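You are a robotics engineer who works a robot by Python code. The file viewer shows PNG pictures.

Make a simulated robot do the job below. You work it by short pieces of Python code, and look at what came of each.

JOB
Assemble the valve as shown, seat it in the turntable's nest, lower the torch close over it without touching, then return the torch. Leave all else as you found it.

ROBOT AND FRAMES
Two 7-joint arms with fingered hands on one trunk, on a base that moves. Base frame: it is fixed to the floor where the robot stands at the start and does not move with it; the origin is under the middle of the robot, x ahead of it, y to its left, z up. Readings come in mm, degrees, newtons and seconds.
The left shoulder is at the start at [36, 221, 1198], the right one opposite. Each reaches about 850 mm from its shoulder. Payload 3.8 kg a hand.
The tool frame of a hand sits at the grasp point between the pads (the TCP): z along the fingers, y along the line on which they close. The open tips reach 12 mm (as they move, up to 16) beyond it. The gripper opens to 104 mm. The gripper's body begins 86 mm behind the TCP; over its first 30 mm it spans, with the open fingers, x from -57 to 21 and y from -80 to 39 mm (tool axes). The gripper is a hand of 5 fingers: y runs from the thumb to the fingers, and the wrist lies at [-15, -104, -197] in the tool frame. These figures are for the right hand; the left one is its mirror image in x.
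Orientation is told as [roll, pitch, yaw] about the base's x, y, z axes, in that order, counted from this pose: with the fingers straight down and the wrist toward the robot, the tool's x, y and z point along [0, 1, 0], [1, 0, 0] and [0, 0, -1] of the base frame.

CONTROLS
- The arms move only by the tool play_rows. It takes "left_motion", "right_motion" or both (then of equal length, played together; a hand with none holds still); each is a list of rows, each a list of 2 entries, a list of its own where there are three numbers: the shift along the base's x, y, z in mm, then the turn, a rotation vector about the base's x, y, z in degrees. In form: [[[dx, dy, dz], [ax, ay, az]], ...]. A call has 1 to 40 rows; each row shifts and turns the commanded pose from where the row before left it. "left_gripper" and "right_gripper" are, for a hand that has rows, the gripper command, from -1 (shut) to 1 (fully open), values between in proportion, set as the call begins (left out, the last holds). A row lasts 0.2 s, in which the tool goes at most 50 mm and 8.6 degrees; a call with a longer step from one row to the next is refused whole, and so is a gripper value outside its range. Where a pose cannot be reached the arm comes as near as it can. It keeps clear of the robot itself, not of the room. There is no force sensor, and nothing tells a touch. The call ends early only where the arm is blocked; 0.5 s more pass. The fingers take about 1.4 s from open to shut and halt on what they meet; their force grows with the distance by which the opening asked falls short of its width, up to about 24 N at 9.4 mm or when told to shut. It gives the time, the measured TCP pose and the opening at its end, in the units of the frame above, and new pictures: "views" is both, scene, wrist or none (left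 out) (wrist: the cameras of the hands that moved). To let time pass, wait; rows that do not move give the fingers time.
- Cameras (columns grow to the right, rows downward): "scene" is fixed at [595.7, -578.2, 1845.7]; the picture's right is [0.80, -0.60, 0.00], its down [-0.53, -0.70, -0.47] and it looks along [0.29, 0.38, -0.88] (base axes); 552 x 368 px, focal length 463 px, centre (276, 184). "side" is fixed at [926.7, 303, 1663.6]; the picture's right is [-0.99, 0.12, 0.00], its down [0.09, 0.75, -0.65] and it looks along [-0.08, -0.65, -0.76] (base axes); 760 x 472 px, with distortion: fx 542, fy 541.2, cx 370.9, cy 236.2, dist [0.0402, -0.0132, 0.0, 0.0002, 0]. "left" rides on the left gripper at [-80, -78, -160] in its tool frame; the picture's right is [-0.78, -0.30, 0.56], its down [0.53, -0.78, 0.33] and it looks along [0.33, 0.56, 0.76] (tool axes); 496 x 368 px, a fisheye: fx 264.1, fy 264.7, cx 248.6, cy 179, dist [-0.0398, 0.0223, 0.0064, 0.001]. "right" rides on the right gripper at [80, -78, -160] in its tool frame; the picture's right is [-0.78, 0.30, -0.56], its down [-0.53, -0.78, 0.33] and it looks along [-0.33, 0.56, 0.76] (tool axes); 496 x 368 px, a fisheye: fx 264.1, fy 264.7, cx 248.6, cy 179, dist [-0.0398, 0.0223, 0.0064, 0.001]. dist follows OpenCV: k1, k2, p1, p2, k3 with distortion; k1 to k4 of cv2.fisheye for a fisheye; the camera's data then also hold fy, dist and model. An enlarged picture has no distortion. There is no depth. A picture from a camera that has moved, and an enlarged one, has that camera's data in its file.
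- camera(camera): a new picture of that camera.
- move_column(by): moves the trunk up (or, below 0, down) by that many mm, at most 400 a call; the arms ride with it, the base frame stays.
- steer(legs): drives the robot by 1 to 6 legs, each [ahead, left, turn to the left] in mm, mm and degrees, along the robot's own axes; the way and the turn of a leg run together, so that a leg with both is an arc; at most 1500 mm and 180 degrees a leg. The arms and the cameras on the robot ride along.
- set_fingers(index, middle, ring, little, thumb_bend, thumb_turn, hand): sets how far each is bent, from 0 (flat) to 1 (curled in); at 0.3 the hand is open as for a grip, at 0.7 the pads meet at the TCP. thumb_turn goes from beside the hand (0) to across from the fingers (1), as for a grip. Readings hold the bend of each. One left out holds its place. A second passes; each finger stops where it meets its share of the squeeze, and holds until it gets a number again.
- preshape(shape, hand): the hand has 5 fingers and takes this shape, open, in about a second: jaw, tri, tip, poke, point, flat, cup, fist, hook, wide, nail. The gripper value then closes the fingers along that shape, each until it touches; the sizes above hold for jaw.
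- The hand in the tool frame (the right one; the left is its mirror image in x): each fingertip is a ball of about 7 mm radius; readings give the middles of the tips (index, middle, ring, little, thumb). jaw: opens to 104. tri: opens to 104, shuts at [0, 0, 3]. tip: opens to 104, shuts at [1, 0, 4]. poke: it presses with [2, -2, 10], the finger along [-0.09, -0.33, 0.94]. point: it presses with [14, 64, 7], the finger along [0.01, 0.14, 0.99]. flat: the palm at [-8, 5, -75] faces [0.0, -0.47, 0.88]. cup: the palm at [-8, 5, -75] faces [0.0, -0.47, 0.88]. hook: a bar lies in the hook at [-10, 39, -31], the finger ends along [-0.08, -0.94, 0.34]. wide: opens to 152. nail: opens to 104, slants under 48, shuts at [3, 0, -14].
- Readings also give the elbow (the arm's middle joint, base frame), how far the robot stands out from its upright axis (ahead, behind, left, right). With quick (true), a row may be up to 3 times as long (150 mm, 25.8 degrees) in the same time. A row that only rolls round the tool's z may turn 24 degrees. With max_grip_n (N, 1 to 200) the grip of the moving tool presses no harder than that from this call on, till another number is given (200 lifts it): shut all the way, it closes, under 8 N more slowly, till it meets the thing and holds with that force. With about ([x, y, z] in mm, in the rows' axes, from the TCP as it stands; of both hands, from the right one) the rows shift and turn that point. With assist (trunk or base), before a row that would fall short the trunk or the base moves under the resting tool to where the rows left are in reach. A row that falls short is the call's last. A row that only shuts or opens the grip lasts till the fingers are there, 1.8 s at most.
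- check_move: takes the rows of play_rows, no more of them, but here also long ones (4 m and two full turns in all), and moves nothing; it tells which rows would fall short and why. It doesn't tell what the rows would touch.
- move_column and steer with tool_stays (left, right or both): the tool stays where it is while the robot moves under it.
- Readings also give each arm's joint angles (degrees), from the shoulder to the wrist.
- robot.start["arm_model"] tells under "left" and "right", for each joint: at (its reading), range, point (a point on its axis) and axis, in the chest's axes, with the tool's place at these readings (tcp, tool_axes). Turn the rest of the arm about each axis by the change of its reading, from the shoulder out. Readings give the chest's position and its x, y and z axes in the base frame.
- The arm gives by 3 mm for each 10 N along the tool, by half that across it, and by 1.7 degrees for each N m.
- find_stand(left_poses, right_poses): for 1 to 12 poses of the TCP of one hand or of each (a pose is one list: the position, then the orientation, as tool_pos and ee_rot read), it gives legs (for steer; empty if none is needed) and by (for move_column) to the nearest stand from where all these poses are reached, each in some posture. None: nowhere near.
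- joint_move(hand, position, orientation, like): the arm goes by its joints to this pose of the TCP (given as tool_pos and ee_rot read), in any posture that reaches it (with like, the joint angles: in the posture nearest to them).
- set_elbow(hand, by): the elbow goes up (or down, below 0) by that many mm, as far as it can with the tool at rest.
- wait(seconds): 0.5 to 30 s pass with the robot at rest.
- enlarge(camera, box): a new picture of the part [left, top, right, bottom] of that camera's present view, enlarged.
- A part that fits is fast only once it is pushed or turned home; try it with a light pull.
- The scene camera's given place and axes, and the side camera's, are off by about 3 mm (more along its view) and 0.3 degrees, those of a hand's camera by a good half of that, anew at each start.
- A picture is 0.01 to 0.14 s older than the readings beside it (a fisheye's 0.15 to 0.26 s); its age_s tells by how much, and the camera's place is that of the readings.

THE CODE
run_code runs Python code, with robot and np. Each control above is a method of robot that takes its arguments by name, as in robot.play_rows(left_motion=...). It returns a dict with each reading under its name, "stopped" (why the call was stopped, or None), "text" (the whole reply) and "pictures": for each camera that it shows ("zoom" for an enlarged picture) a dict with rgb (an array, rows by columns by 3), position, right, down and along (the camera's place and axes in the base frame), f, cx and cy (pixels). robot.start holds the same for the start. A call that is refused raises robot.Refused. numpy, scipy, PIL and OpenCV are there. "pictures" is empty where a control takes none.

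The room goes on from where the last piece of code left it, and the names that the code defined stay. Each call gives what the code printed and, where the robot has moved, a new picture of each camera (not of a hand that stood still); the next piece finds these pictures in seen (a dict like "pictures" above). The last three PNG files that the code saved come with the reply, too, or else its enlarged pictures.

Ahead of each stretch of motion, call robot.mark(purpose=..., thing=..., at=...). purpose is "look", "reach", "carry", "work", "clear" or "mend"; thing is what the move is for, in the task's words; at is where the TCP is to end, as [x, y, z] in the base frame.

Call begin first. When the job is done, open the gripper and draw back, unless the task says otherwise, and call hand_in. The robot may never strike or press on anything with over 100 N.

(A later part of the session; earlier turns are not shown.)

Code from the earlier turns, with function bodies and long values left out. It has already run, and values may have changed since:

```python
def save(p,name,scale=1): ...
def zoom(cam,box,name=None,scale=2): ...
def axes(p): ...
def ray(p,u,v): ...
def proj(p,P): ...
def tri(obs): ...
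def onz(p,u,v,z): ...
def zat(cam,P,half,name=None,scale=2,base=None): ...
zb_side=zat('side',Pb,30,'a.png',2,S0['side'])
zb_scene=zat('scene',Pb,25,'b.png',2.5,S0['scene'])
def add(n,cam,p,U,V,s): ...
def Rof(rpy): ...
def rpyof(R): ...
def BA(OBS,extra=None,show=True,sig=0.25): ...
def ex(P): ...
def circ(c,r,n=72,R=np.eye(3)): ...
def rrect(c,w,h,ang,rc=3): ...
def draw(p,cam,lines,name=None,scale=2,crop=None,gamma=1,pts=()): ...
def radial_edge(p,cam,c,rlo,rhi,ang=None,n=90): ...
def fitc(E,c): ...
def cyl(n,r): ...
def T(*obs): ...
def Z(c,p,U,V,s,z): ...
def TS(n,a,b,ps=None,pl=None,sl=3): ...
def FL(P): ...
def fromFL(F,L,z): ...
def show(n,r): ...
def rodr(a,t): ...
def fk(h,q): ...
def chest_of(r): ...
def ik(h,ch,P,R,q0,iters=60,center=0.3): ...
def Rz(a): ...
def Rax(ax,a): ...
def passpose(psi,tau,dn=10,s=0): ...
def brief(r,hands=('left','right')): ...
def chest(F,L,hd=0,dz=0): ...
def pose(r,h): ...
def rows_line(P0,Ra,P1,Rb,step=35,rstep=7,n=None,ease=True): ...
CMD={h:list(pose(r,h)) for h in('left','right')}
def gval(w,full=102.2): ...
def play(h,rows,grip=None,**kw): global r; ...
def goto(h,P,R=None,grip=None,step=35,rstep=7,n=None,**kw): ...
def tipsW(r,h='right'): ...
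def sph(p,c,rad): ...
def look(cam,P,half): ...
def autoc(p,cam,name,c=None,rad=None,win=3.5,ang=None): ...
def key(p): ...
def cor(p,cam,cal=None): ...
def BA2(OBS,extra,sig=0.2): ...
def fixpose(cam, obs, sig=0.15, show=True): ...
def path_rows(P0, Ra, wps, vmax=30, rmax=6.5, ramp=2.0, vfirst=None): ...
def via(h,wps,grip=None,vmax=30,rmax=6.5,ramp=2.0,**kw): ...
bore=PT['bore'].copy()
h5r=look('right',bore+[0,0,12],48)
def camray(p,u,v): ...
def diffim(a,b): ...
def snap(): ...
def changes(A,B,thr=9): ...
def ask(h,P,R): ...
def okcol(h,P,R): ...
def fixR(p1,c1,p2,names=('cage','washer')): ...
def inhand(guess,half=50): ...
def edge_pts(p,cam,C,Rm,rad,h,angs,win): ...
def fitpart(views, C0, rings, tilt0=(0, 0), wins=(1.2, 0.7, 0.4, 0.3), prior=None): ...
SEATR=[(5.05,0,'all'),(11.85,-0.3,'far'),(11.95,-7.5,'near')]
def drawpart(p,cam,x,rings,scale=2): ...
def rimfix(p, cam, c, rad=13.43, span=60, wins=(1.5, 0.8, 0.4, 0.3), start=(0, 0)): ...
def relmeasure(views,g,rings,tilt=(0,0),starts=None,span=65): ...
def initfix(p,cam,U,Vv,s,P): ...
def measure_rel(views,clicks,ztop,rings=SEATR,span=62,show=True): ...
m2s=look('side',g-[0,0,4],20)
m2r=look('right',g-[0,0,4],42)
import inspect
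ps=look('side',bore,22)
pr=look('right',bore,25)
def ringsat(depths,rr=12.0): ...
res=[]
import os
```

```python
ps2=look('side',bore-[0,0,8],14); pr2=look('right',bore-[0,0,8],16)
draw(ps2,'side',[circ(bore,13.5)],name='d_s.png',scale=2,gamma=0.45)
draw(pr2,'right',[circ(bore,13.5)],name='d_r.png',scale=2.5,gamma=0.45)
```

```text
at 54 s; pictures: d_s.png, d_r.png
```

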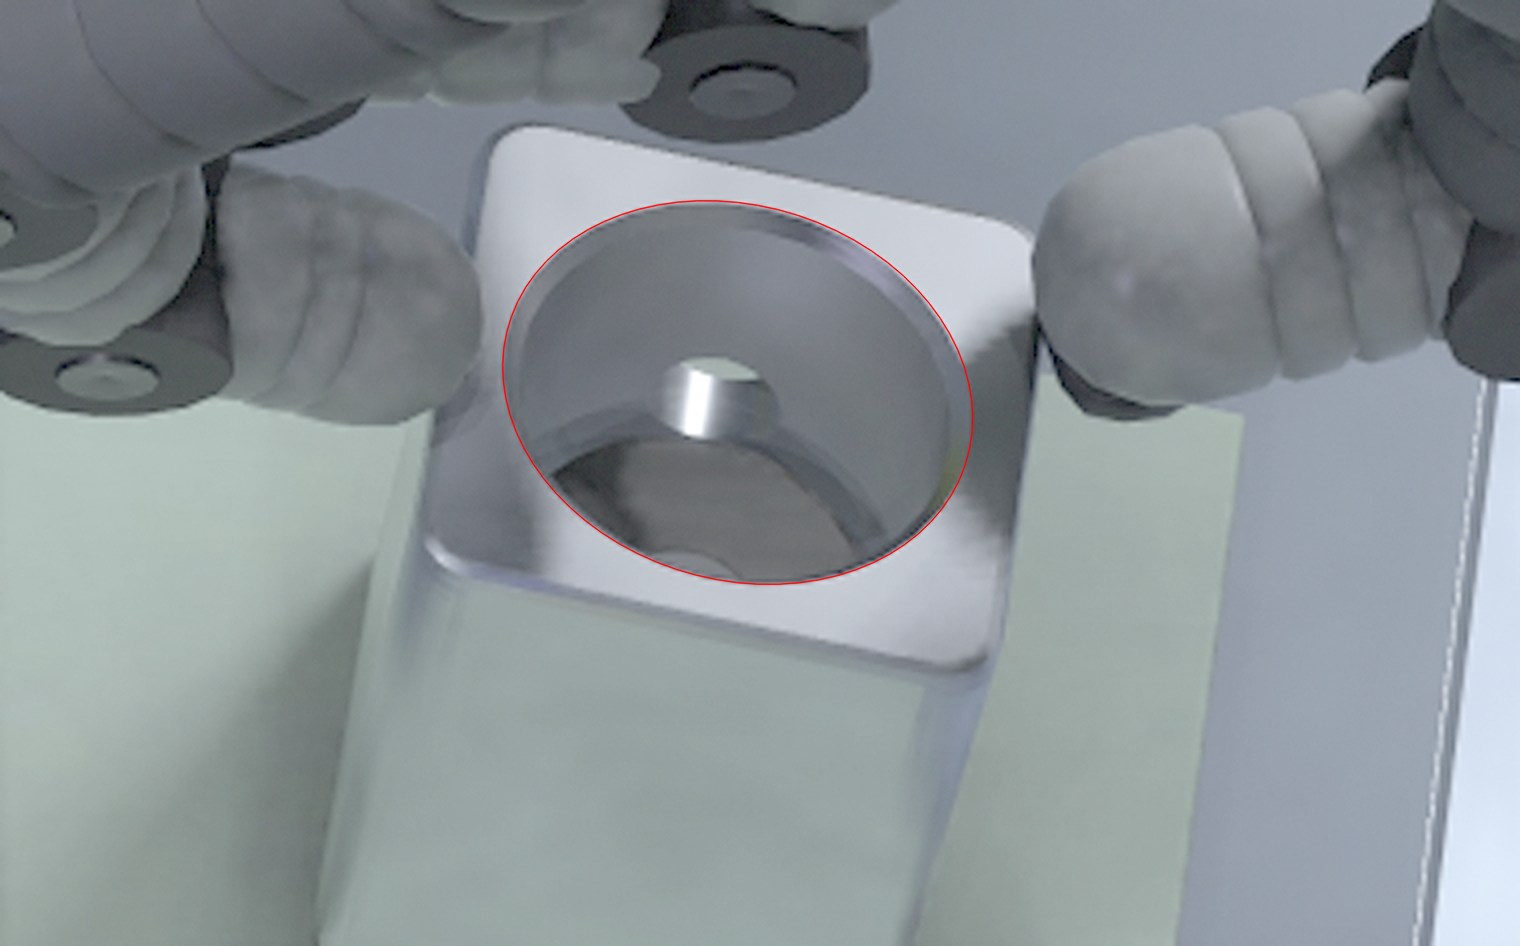

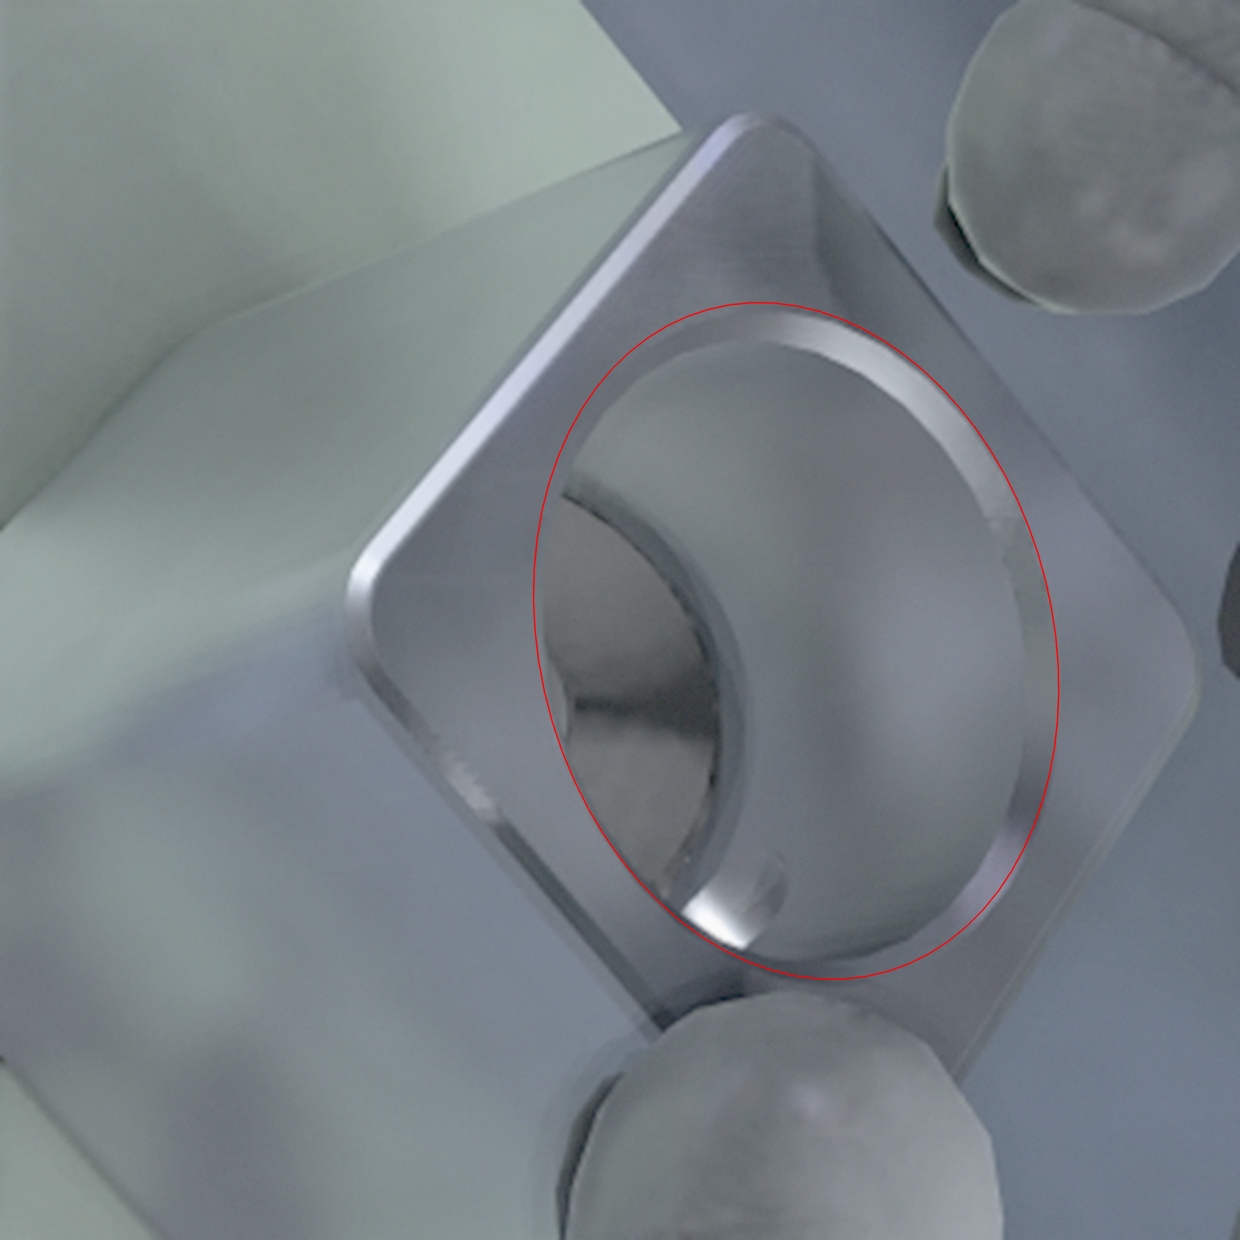

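```python
def depth_on_cyl(cam,p,U,V,s,rad):
    A=np.array(Z(cam,p,U,V,s,bore[2])); B=np.array(Z(cam,p,U,V,s,bore[2]-30))
    d=(B-A)/30; a=A[:2]-bore[:2]; 
    co=[d[:2]@d[:2],2*a@d[:2],a@a-rad**2]
    rt=np.roots(co); t=np.max(rt.real)
    P=A+d*t
    return round(t,2), round(float(np.degrees(np.arctan2(P[1]-bore[1],P[0]-bore[0])))), bool(abs(rt[0].imag)>0)
print('side hole',[depth_on_cyl('side',ps2,U,V,2,5.05) for U,V in [(685,551),(655,553),(735,572)]])
print('side outer',[depth_on_cyl('side',ps2,U,V,2,11.85) for U,V in [(556,470),(620,443),(690,438),(760,450),(815,492),(860,556)]])
print('side band',[depth_on_cyl('side',ps2,U,V,2,12.5) for U,V in [(540,432),(640,402),(800,445),(885,530)]])
print('side rim',[depth_on_cyl('side',ps2,U,V,2,13.5) for U,V in [(705,203)]])
print('right hole',[depth_on_cyl('right',pr2,U,V,2.5,5.05) for U,V in [(568,715),(552,660)]])
print('right outer',[depth_on_cyl('right',pr2,U,V,2.5,11.85) for U,V in [(564,495),(650,555),(705,640),(718,740),(690,850)]])
print('right band',[depth_on_cyl('right',pr2,U,V,2.5,12.5) for U,V in [(690,555),(745,700),(725,830)]])
print('right rim',[depth_on_cyl('right',pr2,U,V,2.5,13.5) for U,V in [(1057,690)]])
c1=zoom('side',[0,90,210,370],name='card1.png',scale=2)
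```

```text
side hole [(np.float64(23.42), -111, False), (np.float64(23.81), -92, False), (np.float64(23.13), -148, False)]
side outer [(np.float64(22.89), -68, False), (np.float64(22.05), -88, False), (np.float64(21.49), -108, False), (np.float64(20.7), -127, False), (np.float64(21.41), -147, False), (np.float64(22.29), -169, False)]
side band [(np.float64(18.57), -61, False), (np.float64(18.91), -92, False), (np.float64(19.25), -137, False), (np.float64(18.83), -172, False)]
side rim [(np.float64(0.23), -97, False)]
right hole [(np.float64(22.82), -60, False), (np.float64(22.53), -31, False)]
right outer [(np.float64(22.85), -5, False), (np.float64(21.35), -27, False), (np.float64(20.57), -48, False), (np.float64(20.89), -70, False), (np.float64(21.85), -94, False)]
right band [(np.float64(19.76), -30, False), (np.float64(19.55), -62, False), (np.float64(20.56), -89, False)]
right rim [(np.float64(0.11), -74, False)]
at 54 s; pictures: card1.png
```

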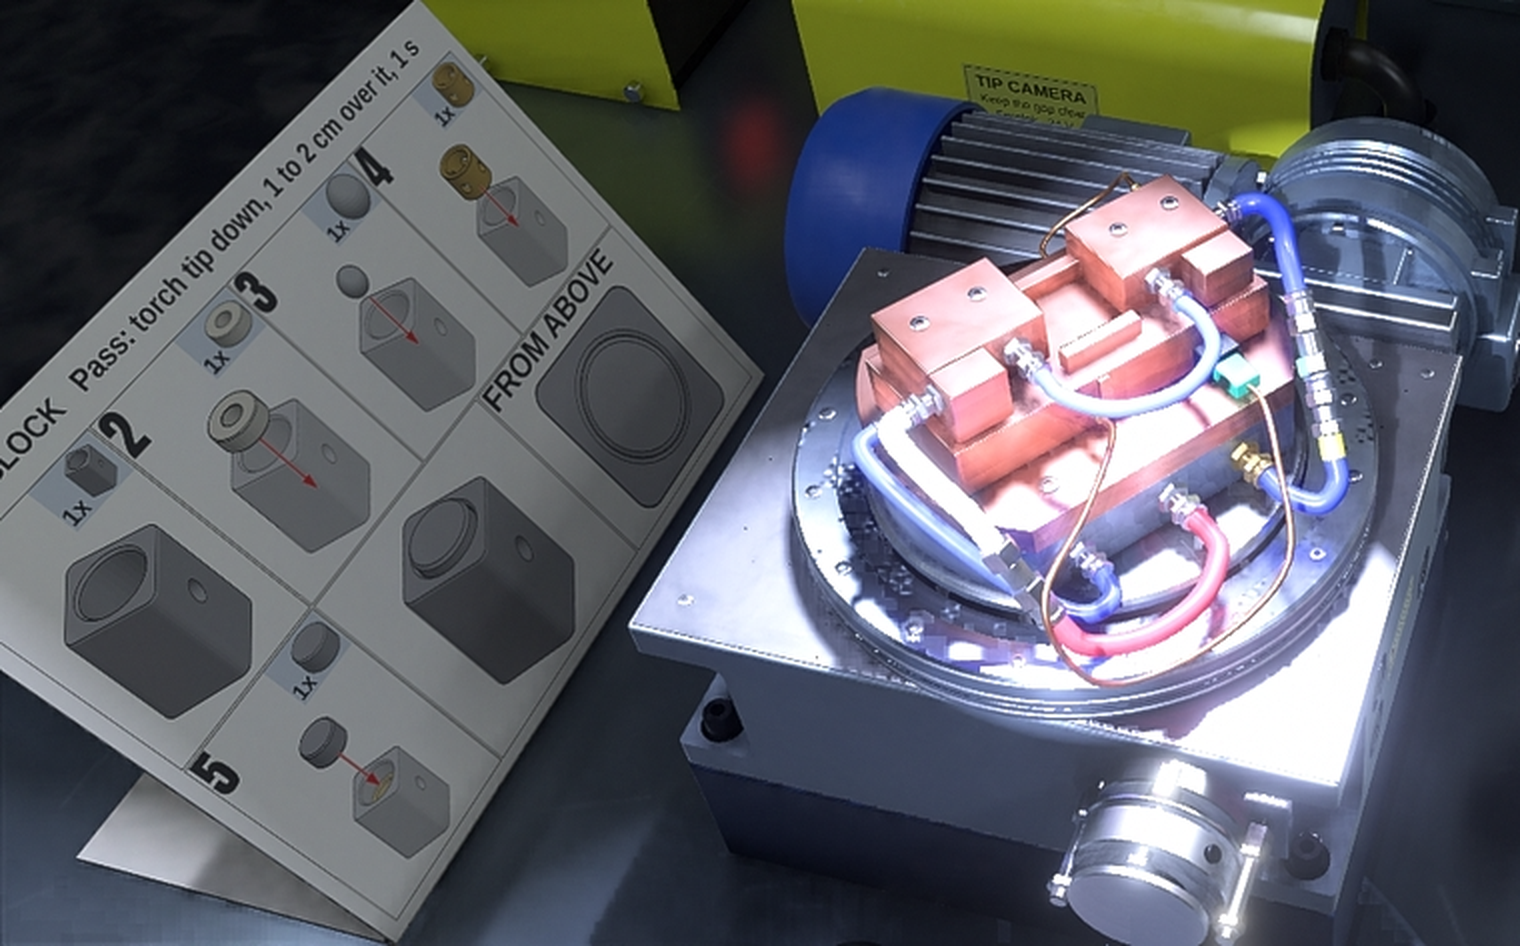

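```python
draw(m2s,'side',[],name='d_a.png',scale=2,gamma=0.6)
draw(m2r,'right',[],name='d_b.png',scale=2.5,gamma=0.6)
from PIL import Image
def stretch(p,lo,hi,scale,name,crop=None):
    im=p['rgb'].astype(float)
    im=np.clip((im-lo)/(hi-lo),0,1)**0.7*255
    I=Image.fromarray(im.astype(np.uint8))
    if crop: I=I.crop(crop)
    I=I.resize((int(I.width*scale),int(I.height*scale)),Image.LANCZOS); I.save(name)
# average several shots to cut the grain
acc=[robot.enlarge(camera='right',box=[222,208,262,248])['pictures']['zoom'] for i in range(4)]
pa=dict(acc[0]); pa['rgb']=np.mean([x['rgb'] for x in acc],0)
stretch(pa,10,110,2.5,'d_c.png')
```

```text
at 54 s; pictures: d_a.png, d_b.png, d_c.png
```

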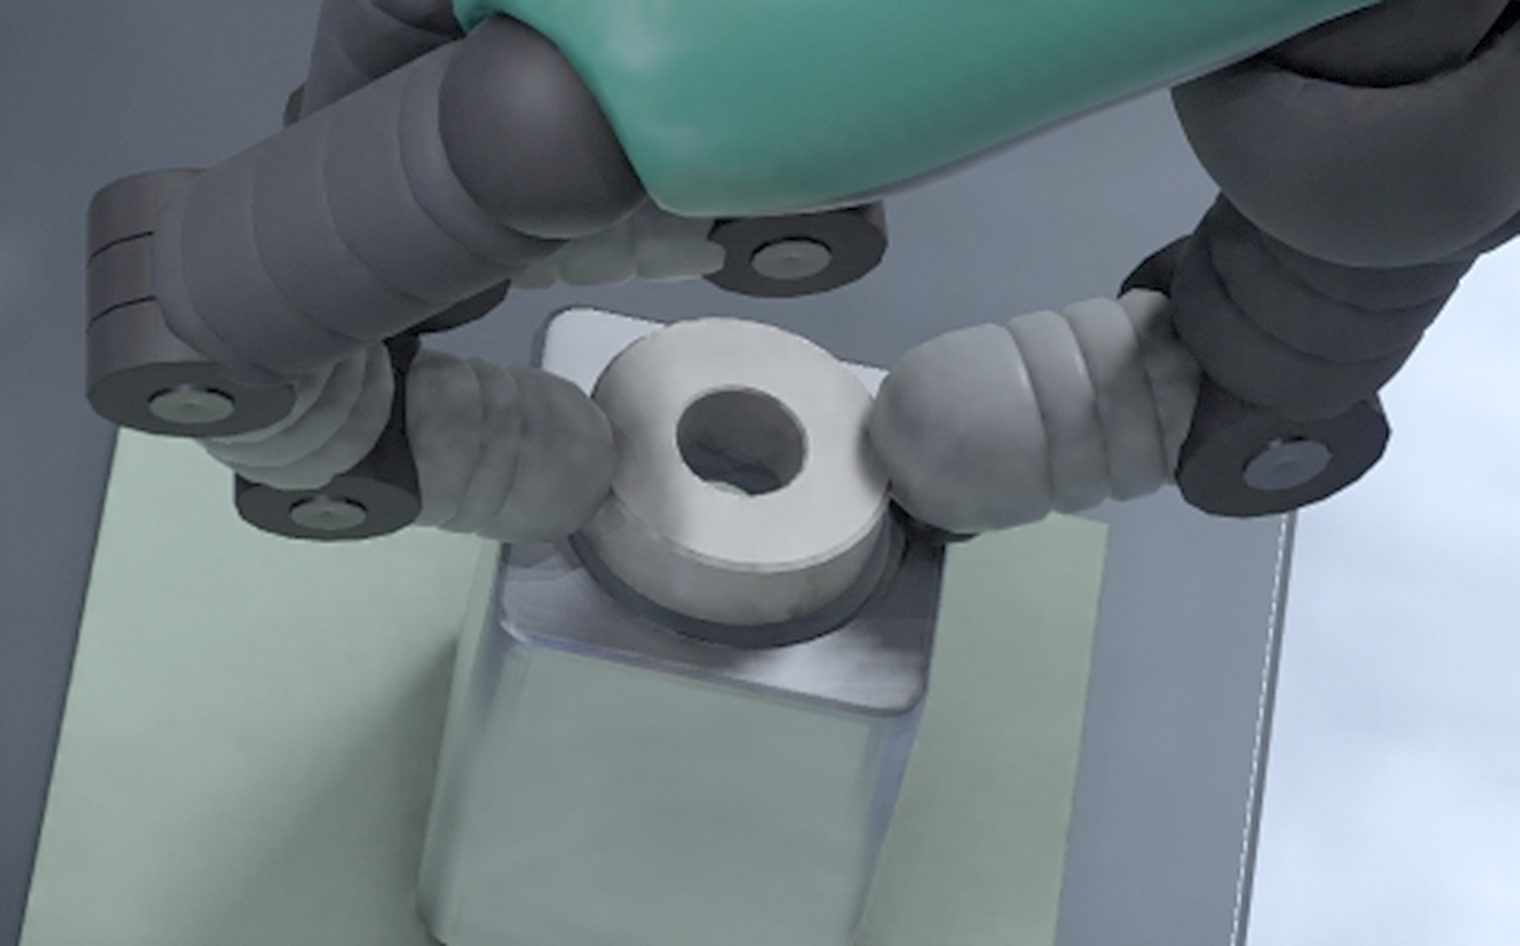

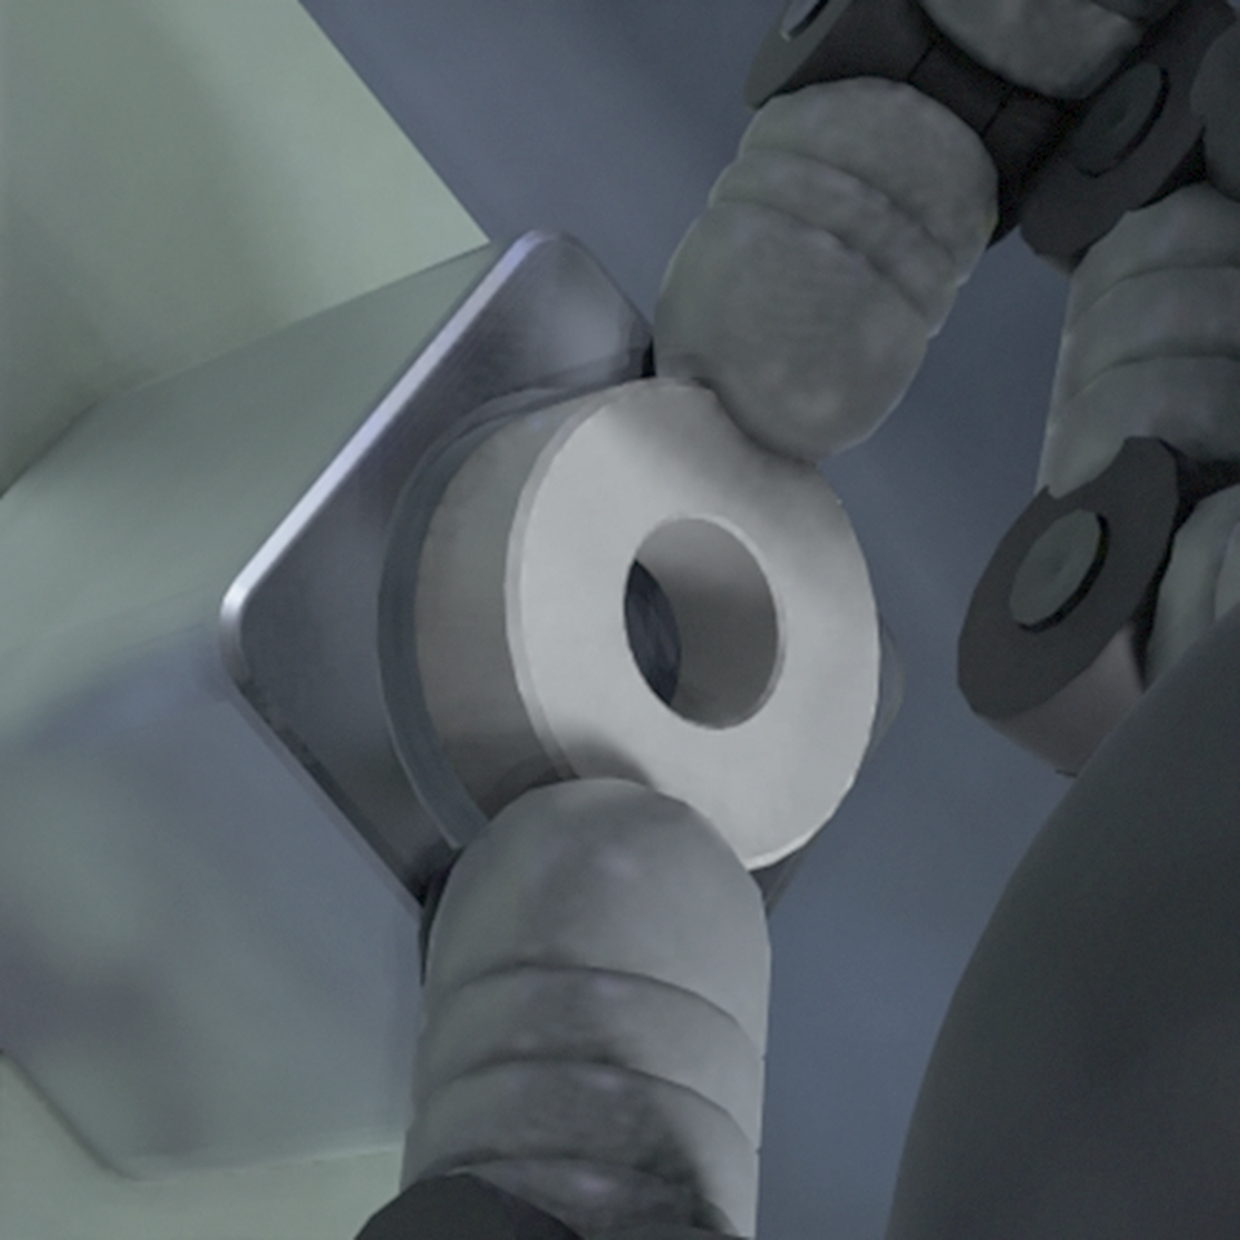

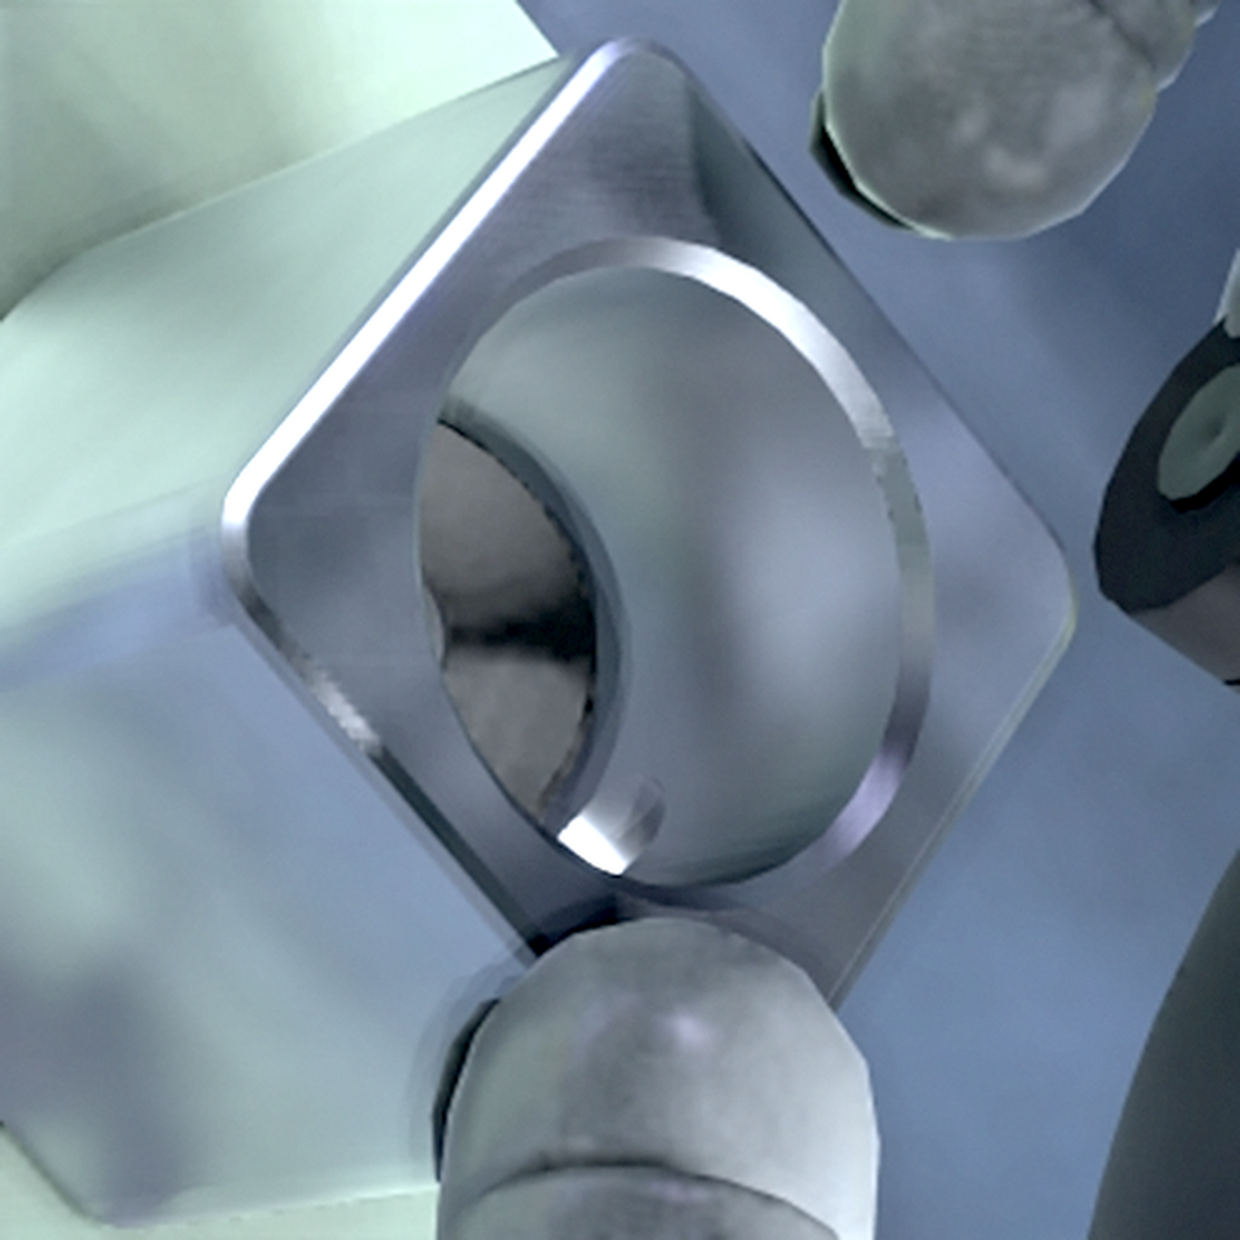

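```python
from scipy.optimize import least_squares
from scipy.spatial.transform import Rotation as Rot
def rayof(cam,p,U,V,s,off=(0,0)):
    A=np.array(Z(cam,p,U,V,s,bore[2]),float); B=np.array(Z(cam,p,U,V,s,bore[2]-30),float)
    return A-np.array([off[0],off[1],0])*0,(B-A)/np.linalg.norm(B-A)
# rim offsets
def rimoff(cam,p):
    o=rimfix(p,cam,bore)
    return o
print(rimoff('side',ps2)); print(rimoff('right',pr2))
obs=[('side',ps2,2,[(556,470),(585,454),(620,443),(690,438),(760,450),(815,492),(840,525),(860,556)],11.8),
     ('side',ps2,2,[(685,551),(655,553),(712,557),(735,572)],5.1),
     ('right',pr2,2.5,[(564,495),(610,520),(650,555),(705,640),(718,740),(690,850),(665,893)],11.8),
     ('right',pr2,2.5,[(568,715),(552,660),(566,742)],5.1)]
def resid(x,prior=1):
    C=bore+np.array([x[0],x[1],-x[2]]); n=Rot.from_rotvec(np.radians([x[3],x[4],0])).apply([0,0,1])
    out=[]
    for cam,p,s,pts,rad in obs:
        for U,V in pts:
            A,d=rayof(cam,p,U,V,s); t=((C-A)@n)/(d@n); P=A+t*d
            out.append((np.linalg.norm(P-C)-rad)/0.2)
    mid=C-4*n
    out+=list(prior*(mid[:2]-bore[:2])/0.4)
    return out
for t0 in ([0,0],[20,0],[-20,0],[0,20],[0,-20]):
    s=least_squares(resid,[0,0,22]+t0); print(np.round(s.x,2),round(np.sqrt(np.mean(s.fun**2))*0.2,3))
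```

```text
(array([ 652.36, -238.2 ,  845.34]), np.float64(0.015384828475423603))
(array([ 651.84, -238.85,  845.34]), np.float64(0.0713019395030318))
[  0.12   1.32  22.91 -26.99   2.28] 0.139
[  0.12   1.32  22.91 -26.99   2.28] 0.139
[  0.12   1.32  22.91 -26.99   2.28] 0.139
[  0.12   1.32  22.91 -26.99   2.28] 0.139
[  0.12   1.32  22.91 -26.99   2.28] 0.139
at 54 s; pictures: none, as the robot has not moved
```

```python
def align(a,b):
    a=np.array(a,float)/np.linalg.norm(a); b=np.array(b,float)/np.linalg.norm(b)
    v=np.cross(a,b); s=np.linalg.norm(v)
    return Rot.from_rotvec(v/s*np.arctan2(s,a@b)).as_matrix() if s>1e-9 else np.eye(3)
fdir=np.array([0.01,0.14,0.99]); ftip=np.array([14,64,7.])
R0=Rof([0,0,-4]); Rp=align(R0@fdir,[0,0,-1])@R0
print(rpyof(Rp))
tipT=bore+np.array([0,-2,12]); Pp=tipT-Rp@ftip; print(Pp)
print(ask('right',Pp,Rp)); print(ask('right',Pp-[0,0,45],Rp))
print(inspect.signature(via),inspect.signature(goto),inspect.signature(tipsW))
```

```text
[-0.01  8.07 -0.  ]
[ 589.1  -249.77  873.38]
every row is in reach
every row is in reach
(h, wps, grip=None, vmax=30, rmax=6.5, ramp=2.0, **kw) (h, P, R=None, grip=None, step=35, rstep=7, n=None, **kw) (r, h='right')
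at 54 s; pictures: scene, side
```

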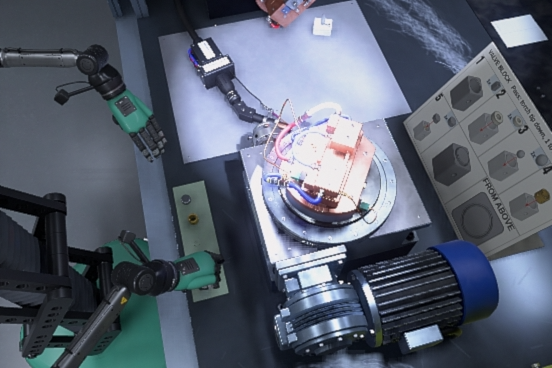

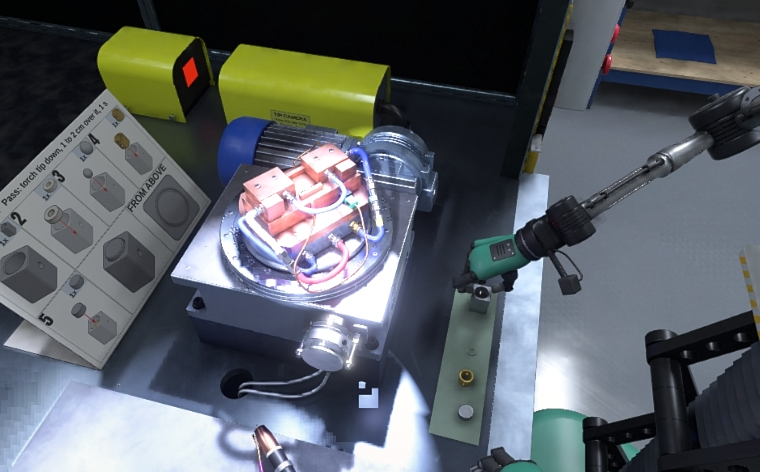

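```python
robot.mark(purpose='mend',thing='white seat',at=[float(x) for x in Pp])
P0=CMD['right'][0].copy()
r=via('right',[(P0+[0,0,16],None),(Pp+[15,0,2],None),(Pp,Rp)],None,vmax=22)
r=robot.preshape(shape='point',hand='right')
print(r['right_tool_pos'],r['right_ee_rot'],r['right_fingertips'],r['right_bend'])
print(tipsW(r))
q1s=look('side',bore+[0,0,8],28); q1l=look('left',bore+[0,0,8],28); q1r=look('right',bore+[0,0,8],32)
```

```text
t 56.1 stop None | cmd [ 589.1  -249.77  873.38] [-0.01  8.07 -0.  ] | read [ 589.5 -250.2  873.2] [-0.6, 8.1, -3.7] gap 31.5
 tips [[2.0, 23.0, -12.7], [-9.5, -3.6, -47.1], [-24.8, -6.7, -54.6], [-36.0, -8.0, -61.4], [1.3, -23.9, -15.1]] q [-0.8, 56.1, -37.4, 124.7, 22.7, -59.5, 36.9]
[589.8, -250.2, 873.5] [-0.6, 8.0, -3.7] [[14.6, 64.7, -1.5], [-10.4, -7.1, -55.3], [-25.1, -10.1, -58.1], [-37.7, -10.3, -62.3], [17.9, 33.0, -27.5]] [0.27, 0.98, 0.97, 0.97, 1.0, 0.62]
[[ 655.43 -244.36  865.76]
 [ 589.18 -259.48  929.45]
 [ 584.69 -273.64  932.93]
 [ 583.41 -286.1   937.37]
 [ 628.38 -236.82  895.81]]
at 58 s; pictures: scene, right, side, 347_zoom.png, 349_zoom.png, 351_zoom.png
```

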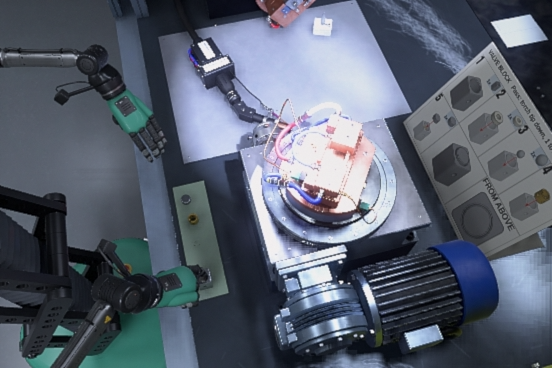

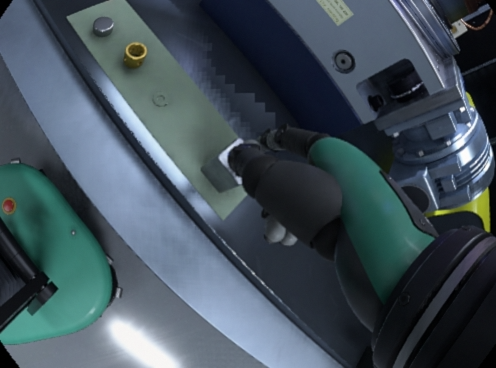

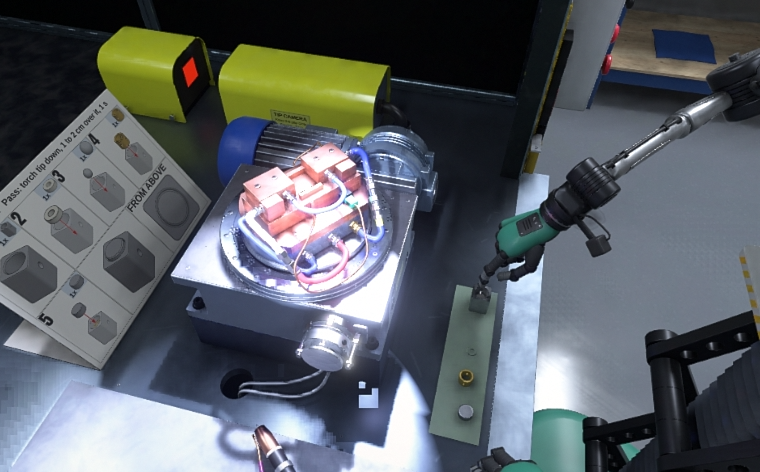

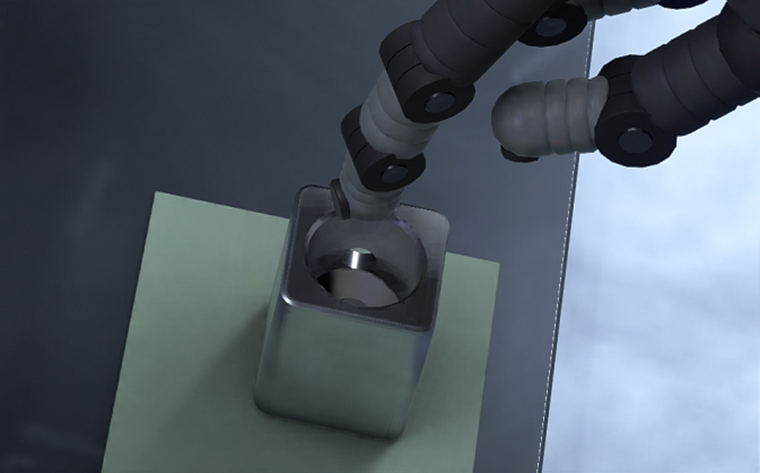

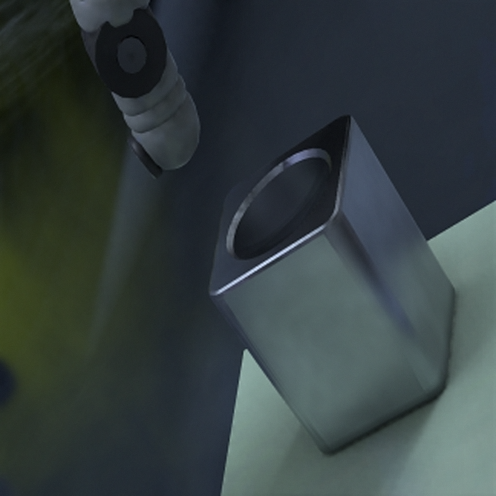

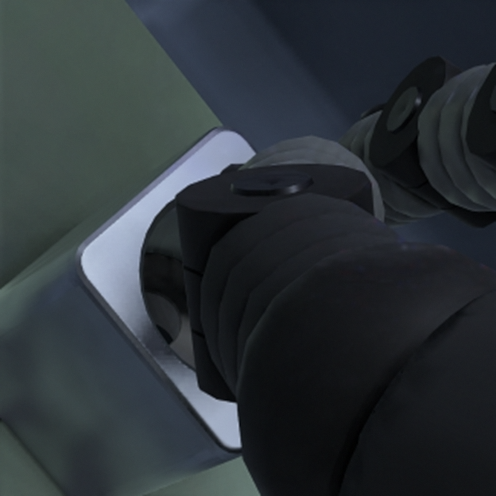

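```python
import types
deps={}
def names(co):
    s=set(co.co_names)
    for c in co.co_consts:
        if isinstance(c,types.CodeType): s|=names(c)
    return s
G=globals()
for k,v in list(G.items()):
    if isinstance(v,types.FunctionType) and v.__globals__ is G:
        for n in names(v.__code__):
            if n in G and not isinstance(G[n],(types.FunctionType,types.ModuleType,type)):
                deps.setdefault(n,[]).append(k)
for n,v in deps.items(): print(n,v)
R0=np.array([[0,1,0],[1,0,0],[0,0,-1.]])
print(rpyof(CMD['right'][1]), tipsW(r))
tc=tipsW(r)[0]
draw(q1s,'side',[circ(bore,13.5)]+[circ(tc,7)],name='d_a.png',scale=2,gamma=0.6,pts=[tc])
draw(q1l,'left',[circ(bore,13.5)]+[circ(tc,7)],name='d_b.png',scale=2,gamma=0.6,pts=[tc])
```

```text
robot ['zoom', 'zat', 'play', 'snap', 'ask']
OBS ['add']
R0 ['Rof', 'rpyof']
DELTA ['cor', 'BA2', 'fixpose', 'relmeasure', 'initfix', 'measure_rel']
CAL ['cor', 'BA', 'BA2']
x ['BA', 'fitc', 'BA2', 'fixpose', 'fitpart', 'rimfix']
zm ['cyl']
PT ['cyl', 'autoc', 'fixR']
zt_l ['TS']
zt_s ['TS']
TO ['TS']
eF ['FL', 'fromFL']
eL ['FL', 'fromFL']
MOD ['fk', 'ik']
ab ['chest']
tb ['passpose']
TTIP ['passpose']
NEST ['passpose']
TG ['passpose']
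TN ['passpose']
ta ['passpose']
tn ['passpose']
CMD ['play', 'goto', 'via', 'ask']
r ['play']
LOG ['play']
BASE ['look']
RADS ['autoc']
TIES ['BA2']
dA ['inhand']
bore ['relmeasure', 'measure_rel', 'ringsat', 'depth_on_cyl', 'rayof', 'rimoff', 'resid']
obs ['resid']
[-0.58  8.05 -4.04] [[ 654.87 -239.76  865.83]
 [ 589.84 -260.04  929.35]
 [ 586.34 -274.52  932.7 ]
 [ 585.94 -287.07  937.01]
 [ 627.38 -234.41  895.95]]
at 58 s; pictures: d_a.png, d_b.png
```

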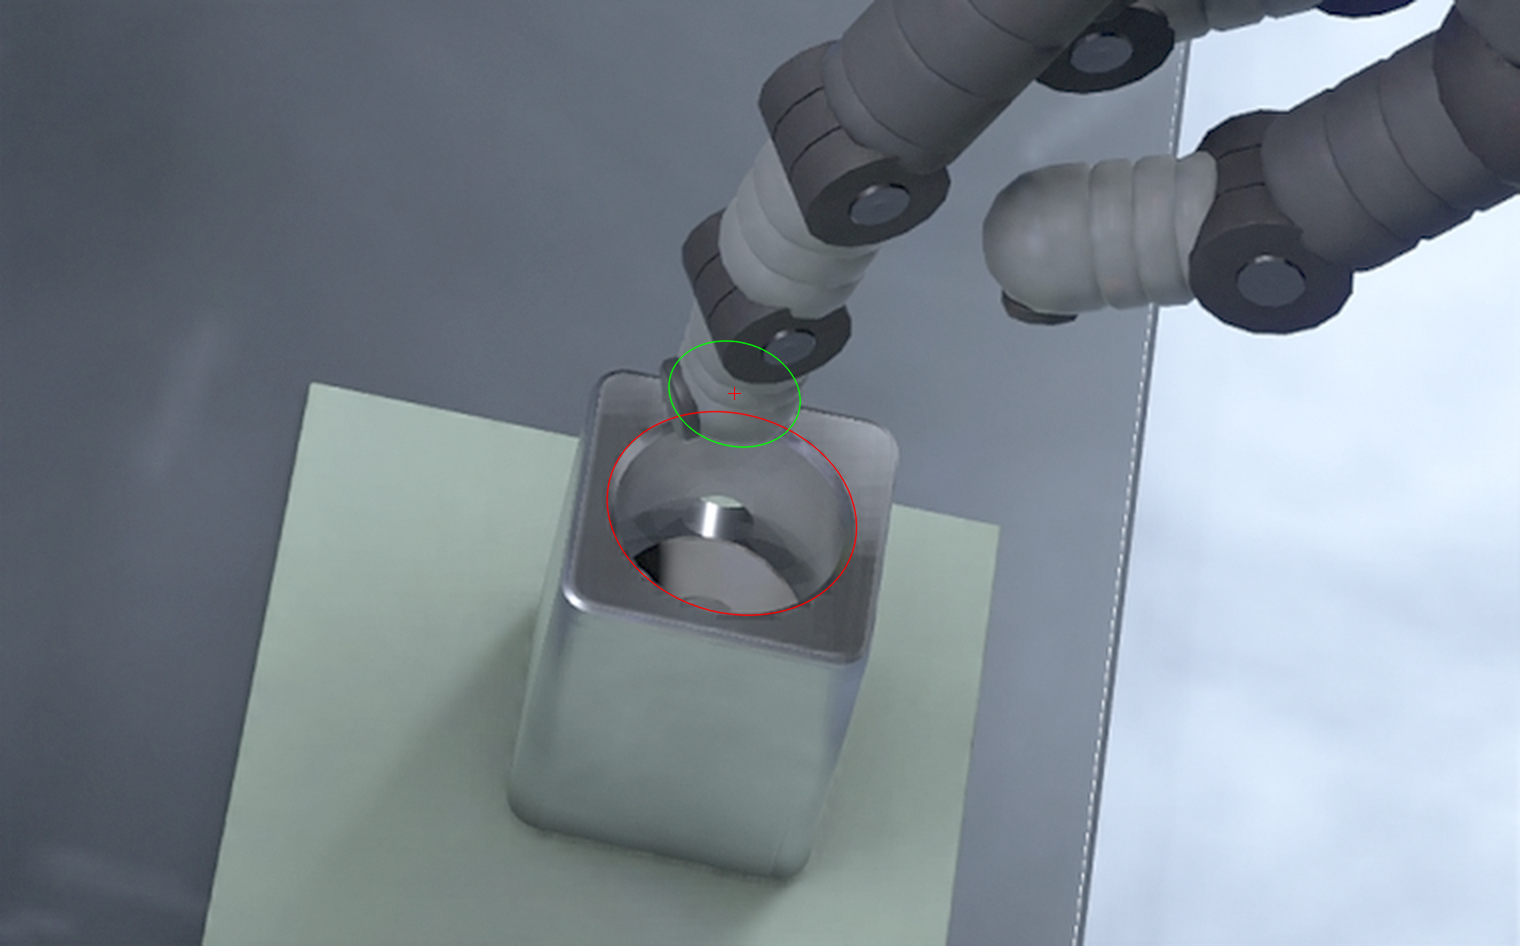

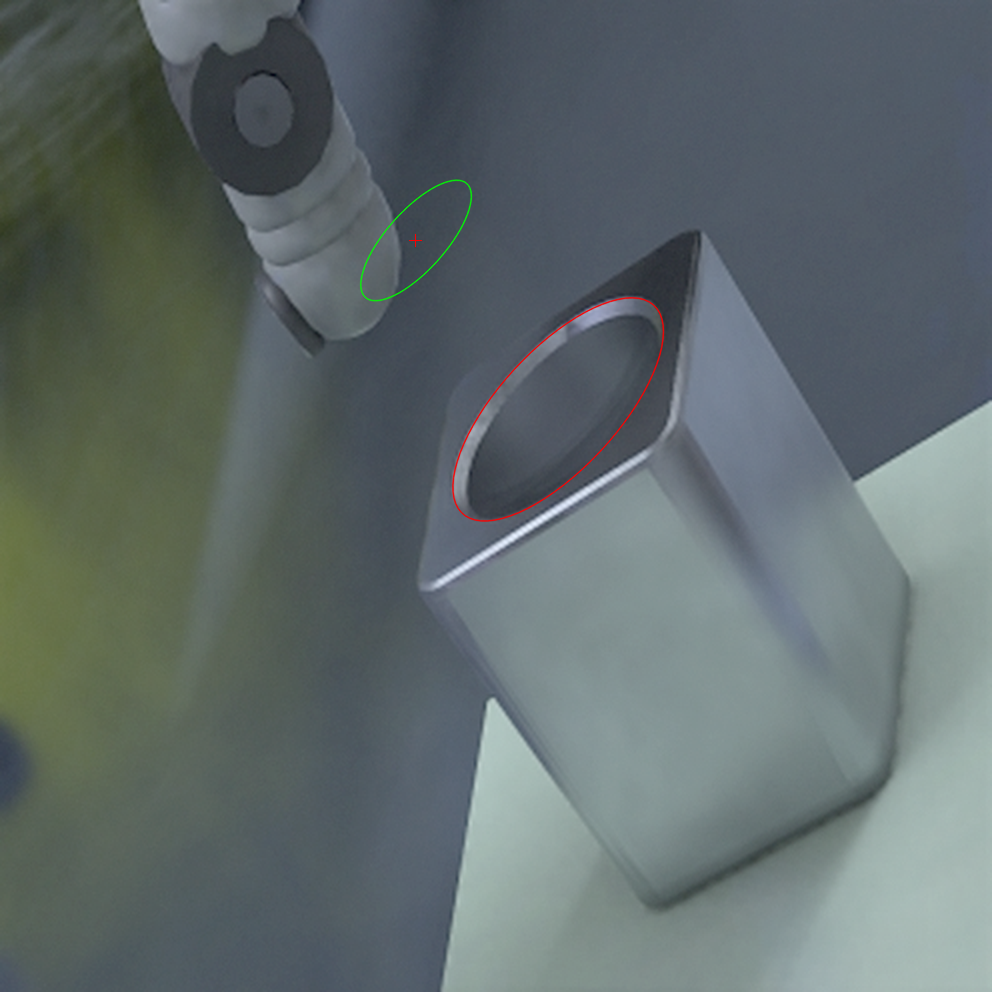

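```python
q1s=look('side',bore+[0,0,8],28); q1l=look('left',bore+[0,0,8],28)
rr=robot.camera(camera='scene'); print(rr.get('right_fingertips'),rr.get('right_bend'),rr.get('clock'))
q1c=look('scene',bore+[0,0,8],32)
draw(q1s,'side',[circ(bore,13.5)]+[circ(tc,7)],name='d_a.png',scale=2,gamma=0.6,pts=[tc])
draw(q1l,'left',[circ(bore,13.5)]+[circ(tc,7)],name='d_b.png',scale=2,gamma=0.6,pts=[tc])
draw(q1c,'scene',[circ(bore,13.5)]+[circ(tc,7)],name='d_c.png',scale=2,gamma=0.6,pts=[tc])
```

```text
None None None
at 58 s; pictures: d_a.png, d_b.png, d_c.png
```

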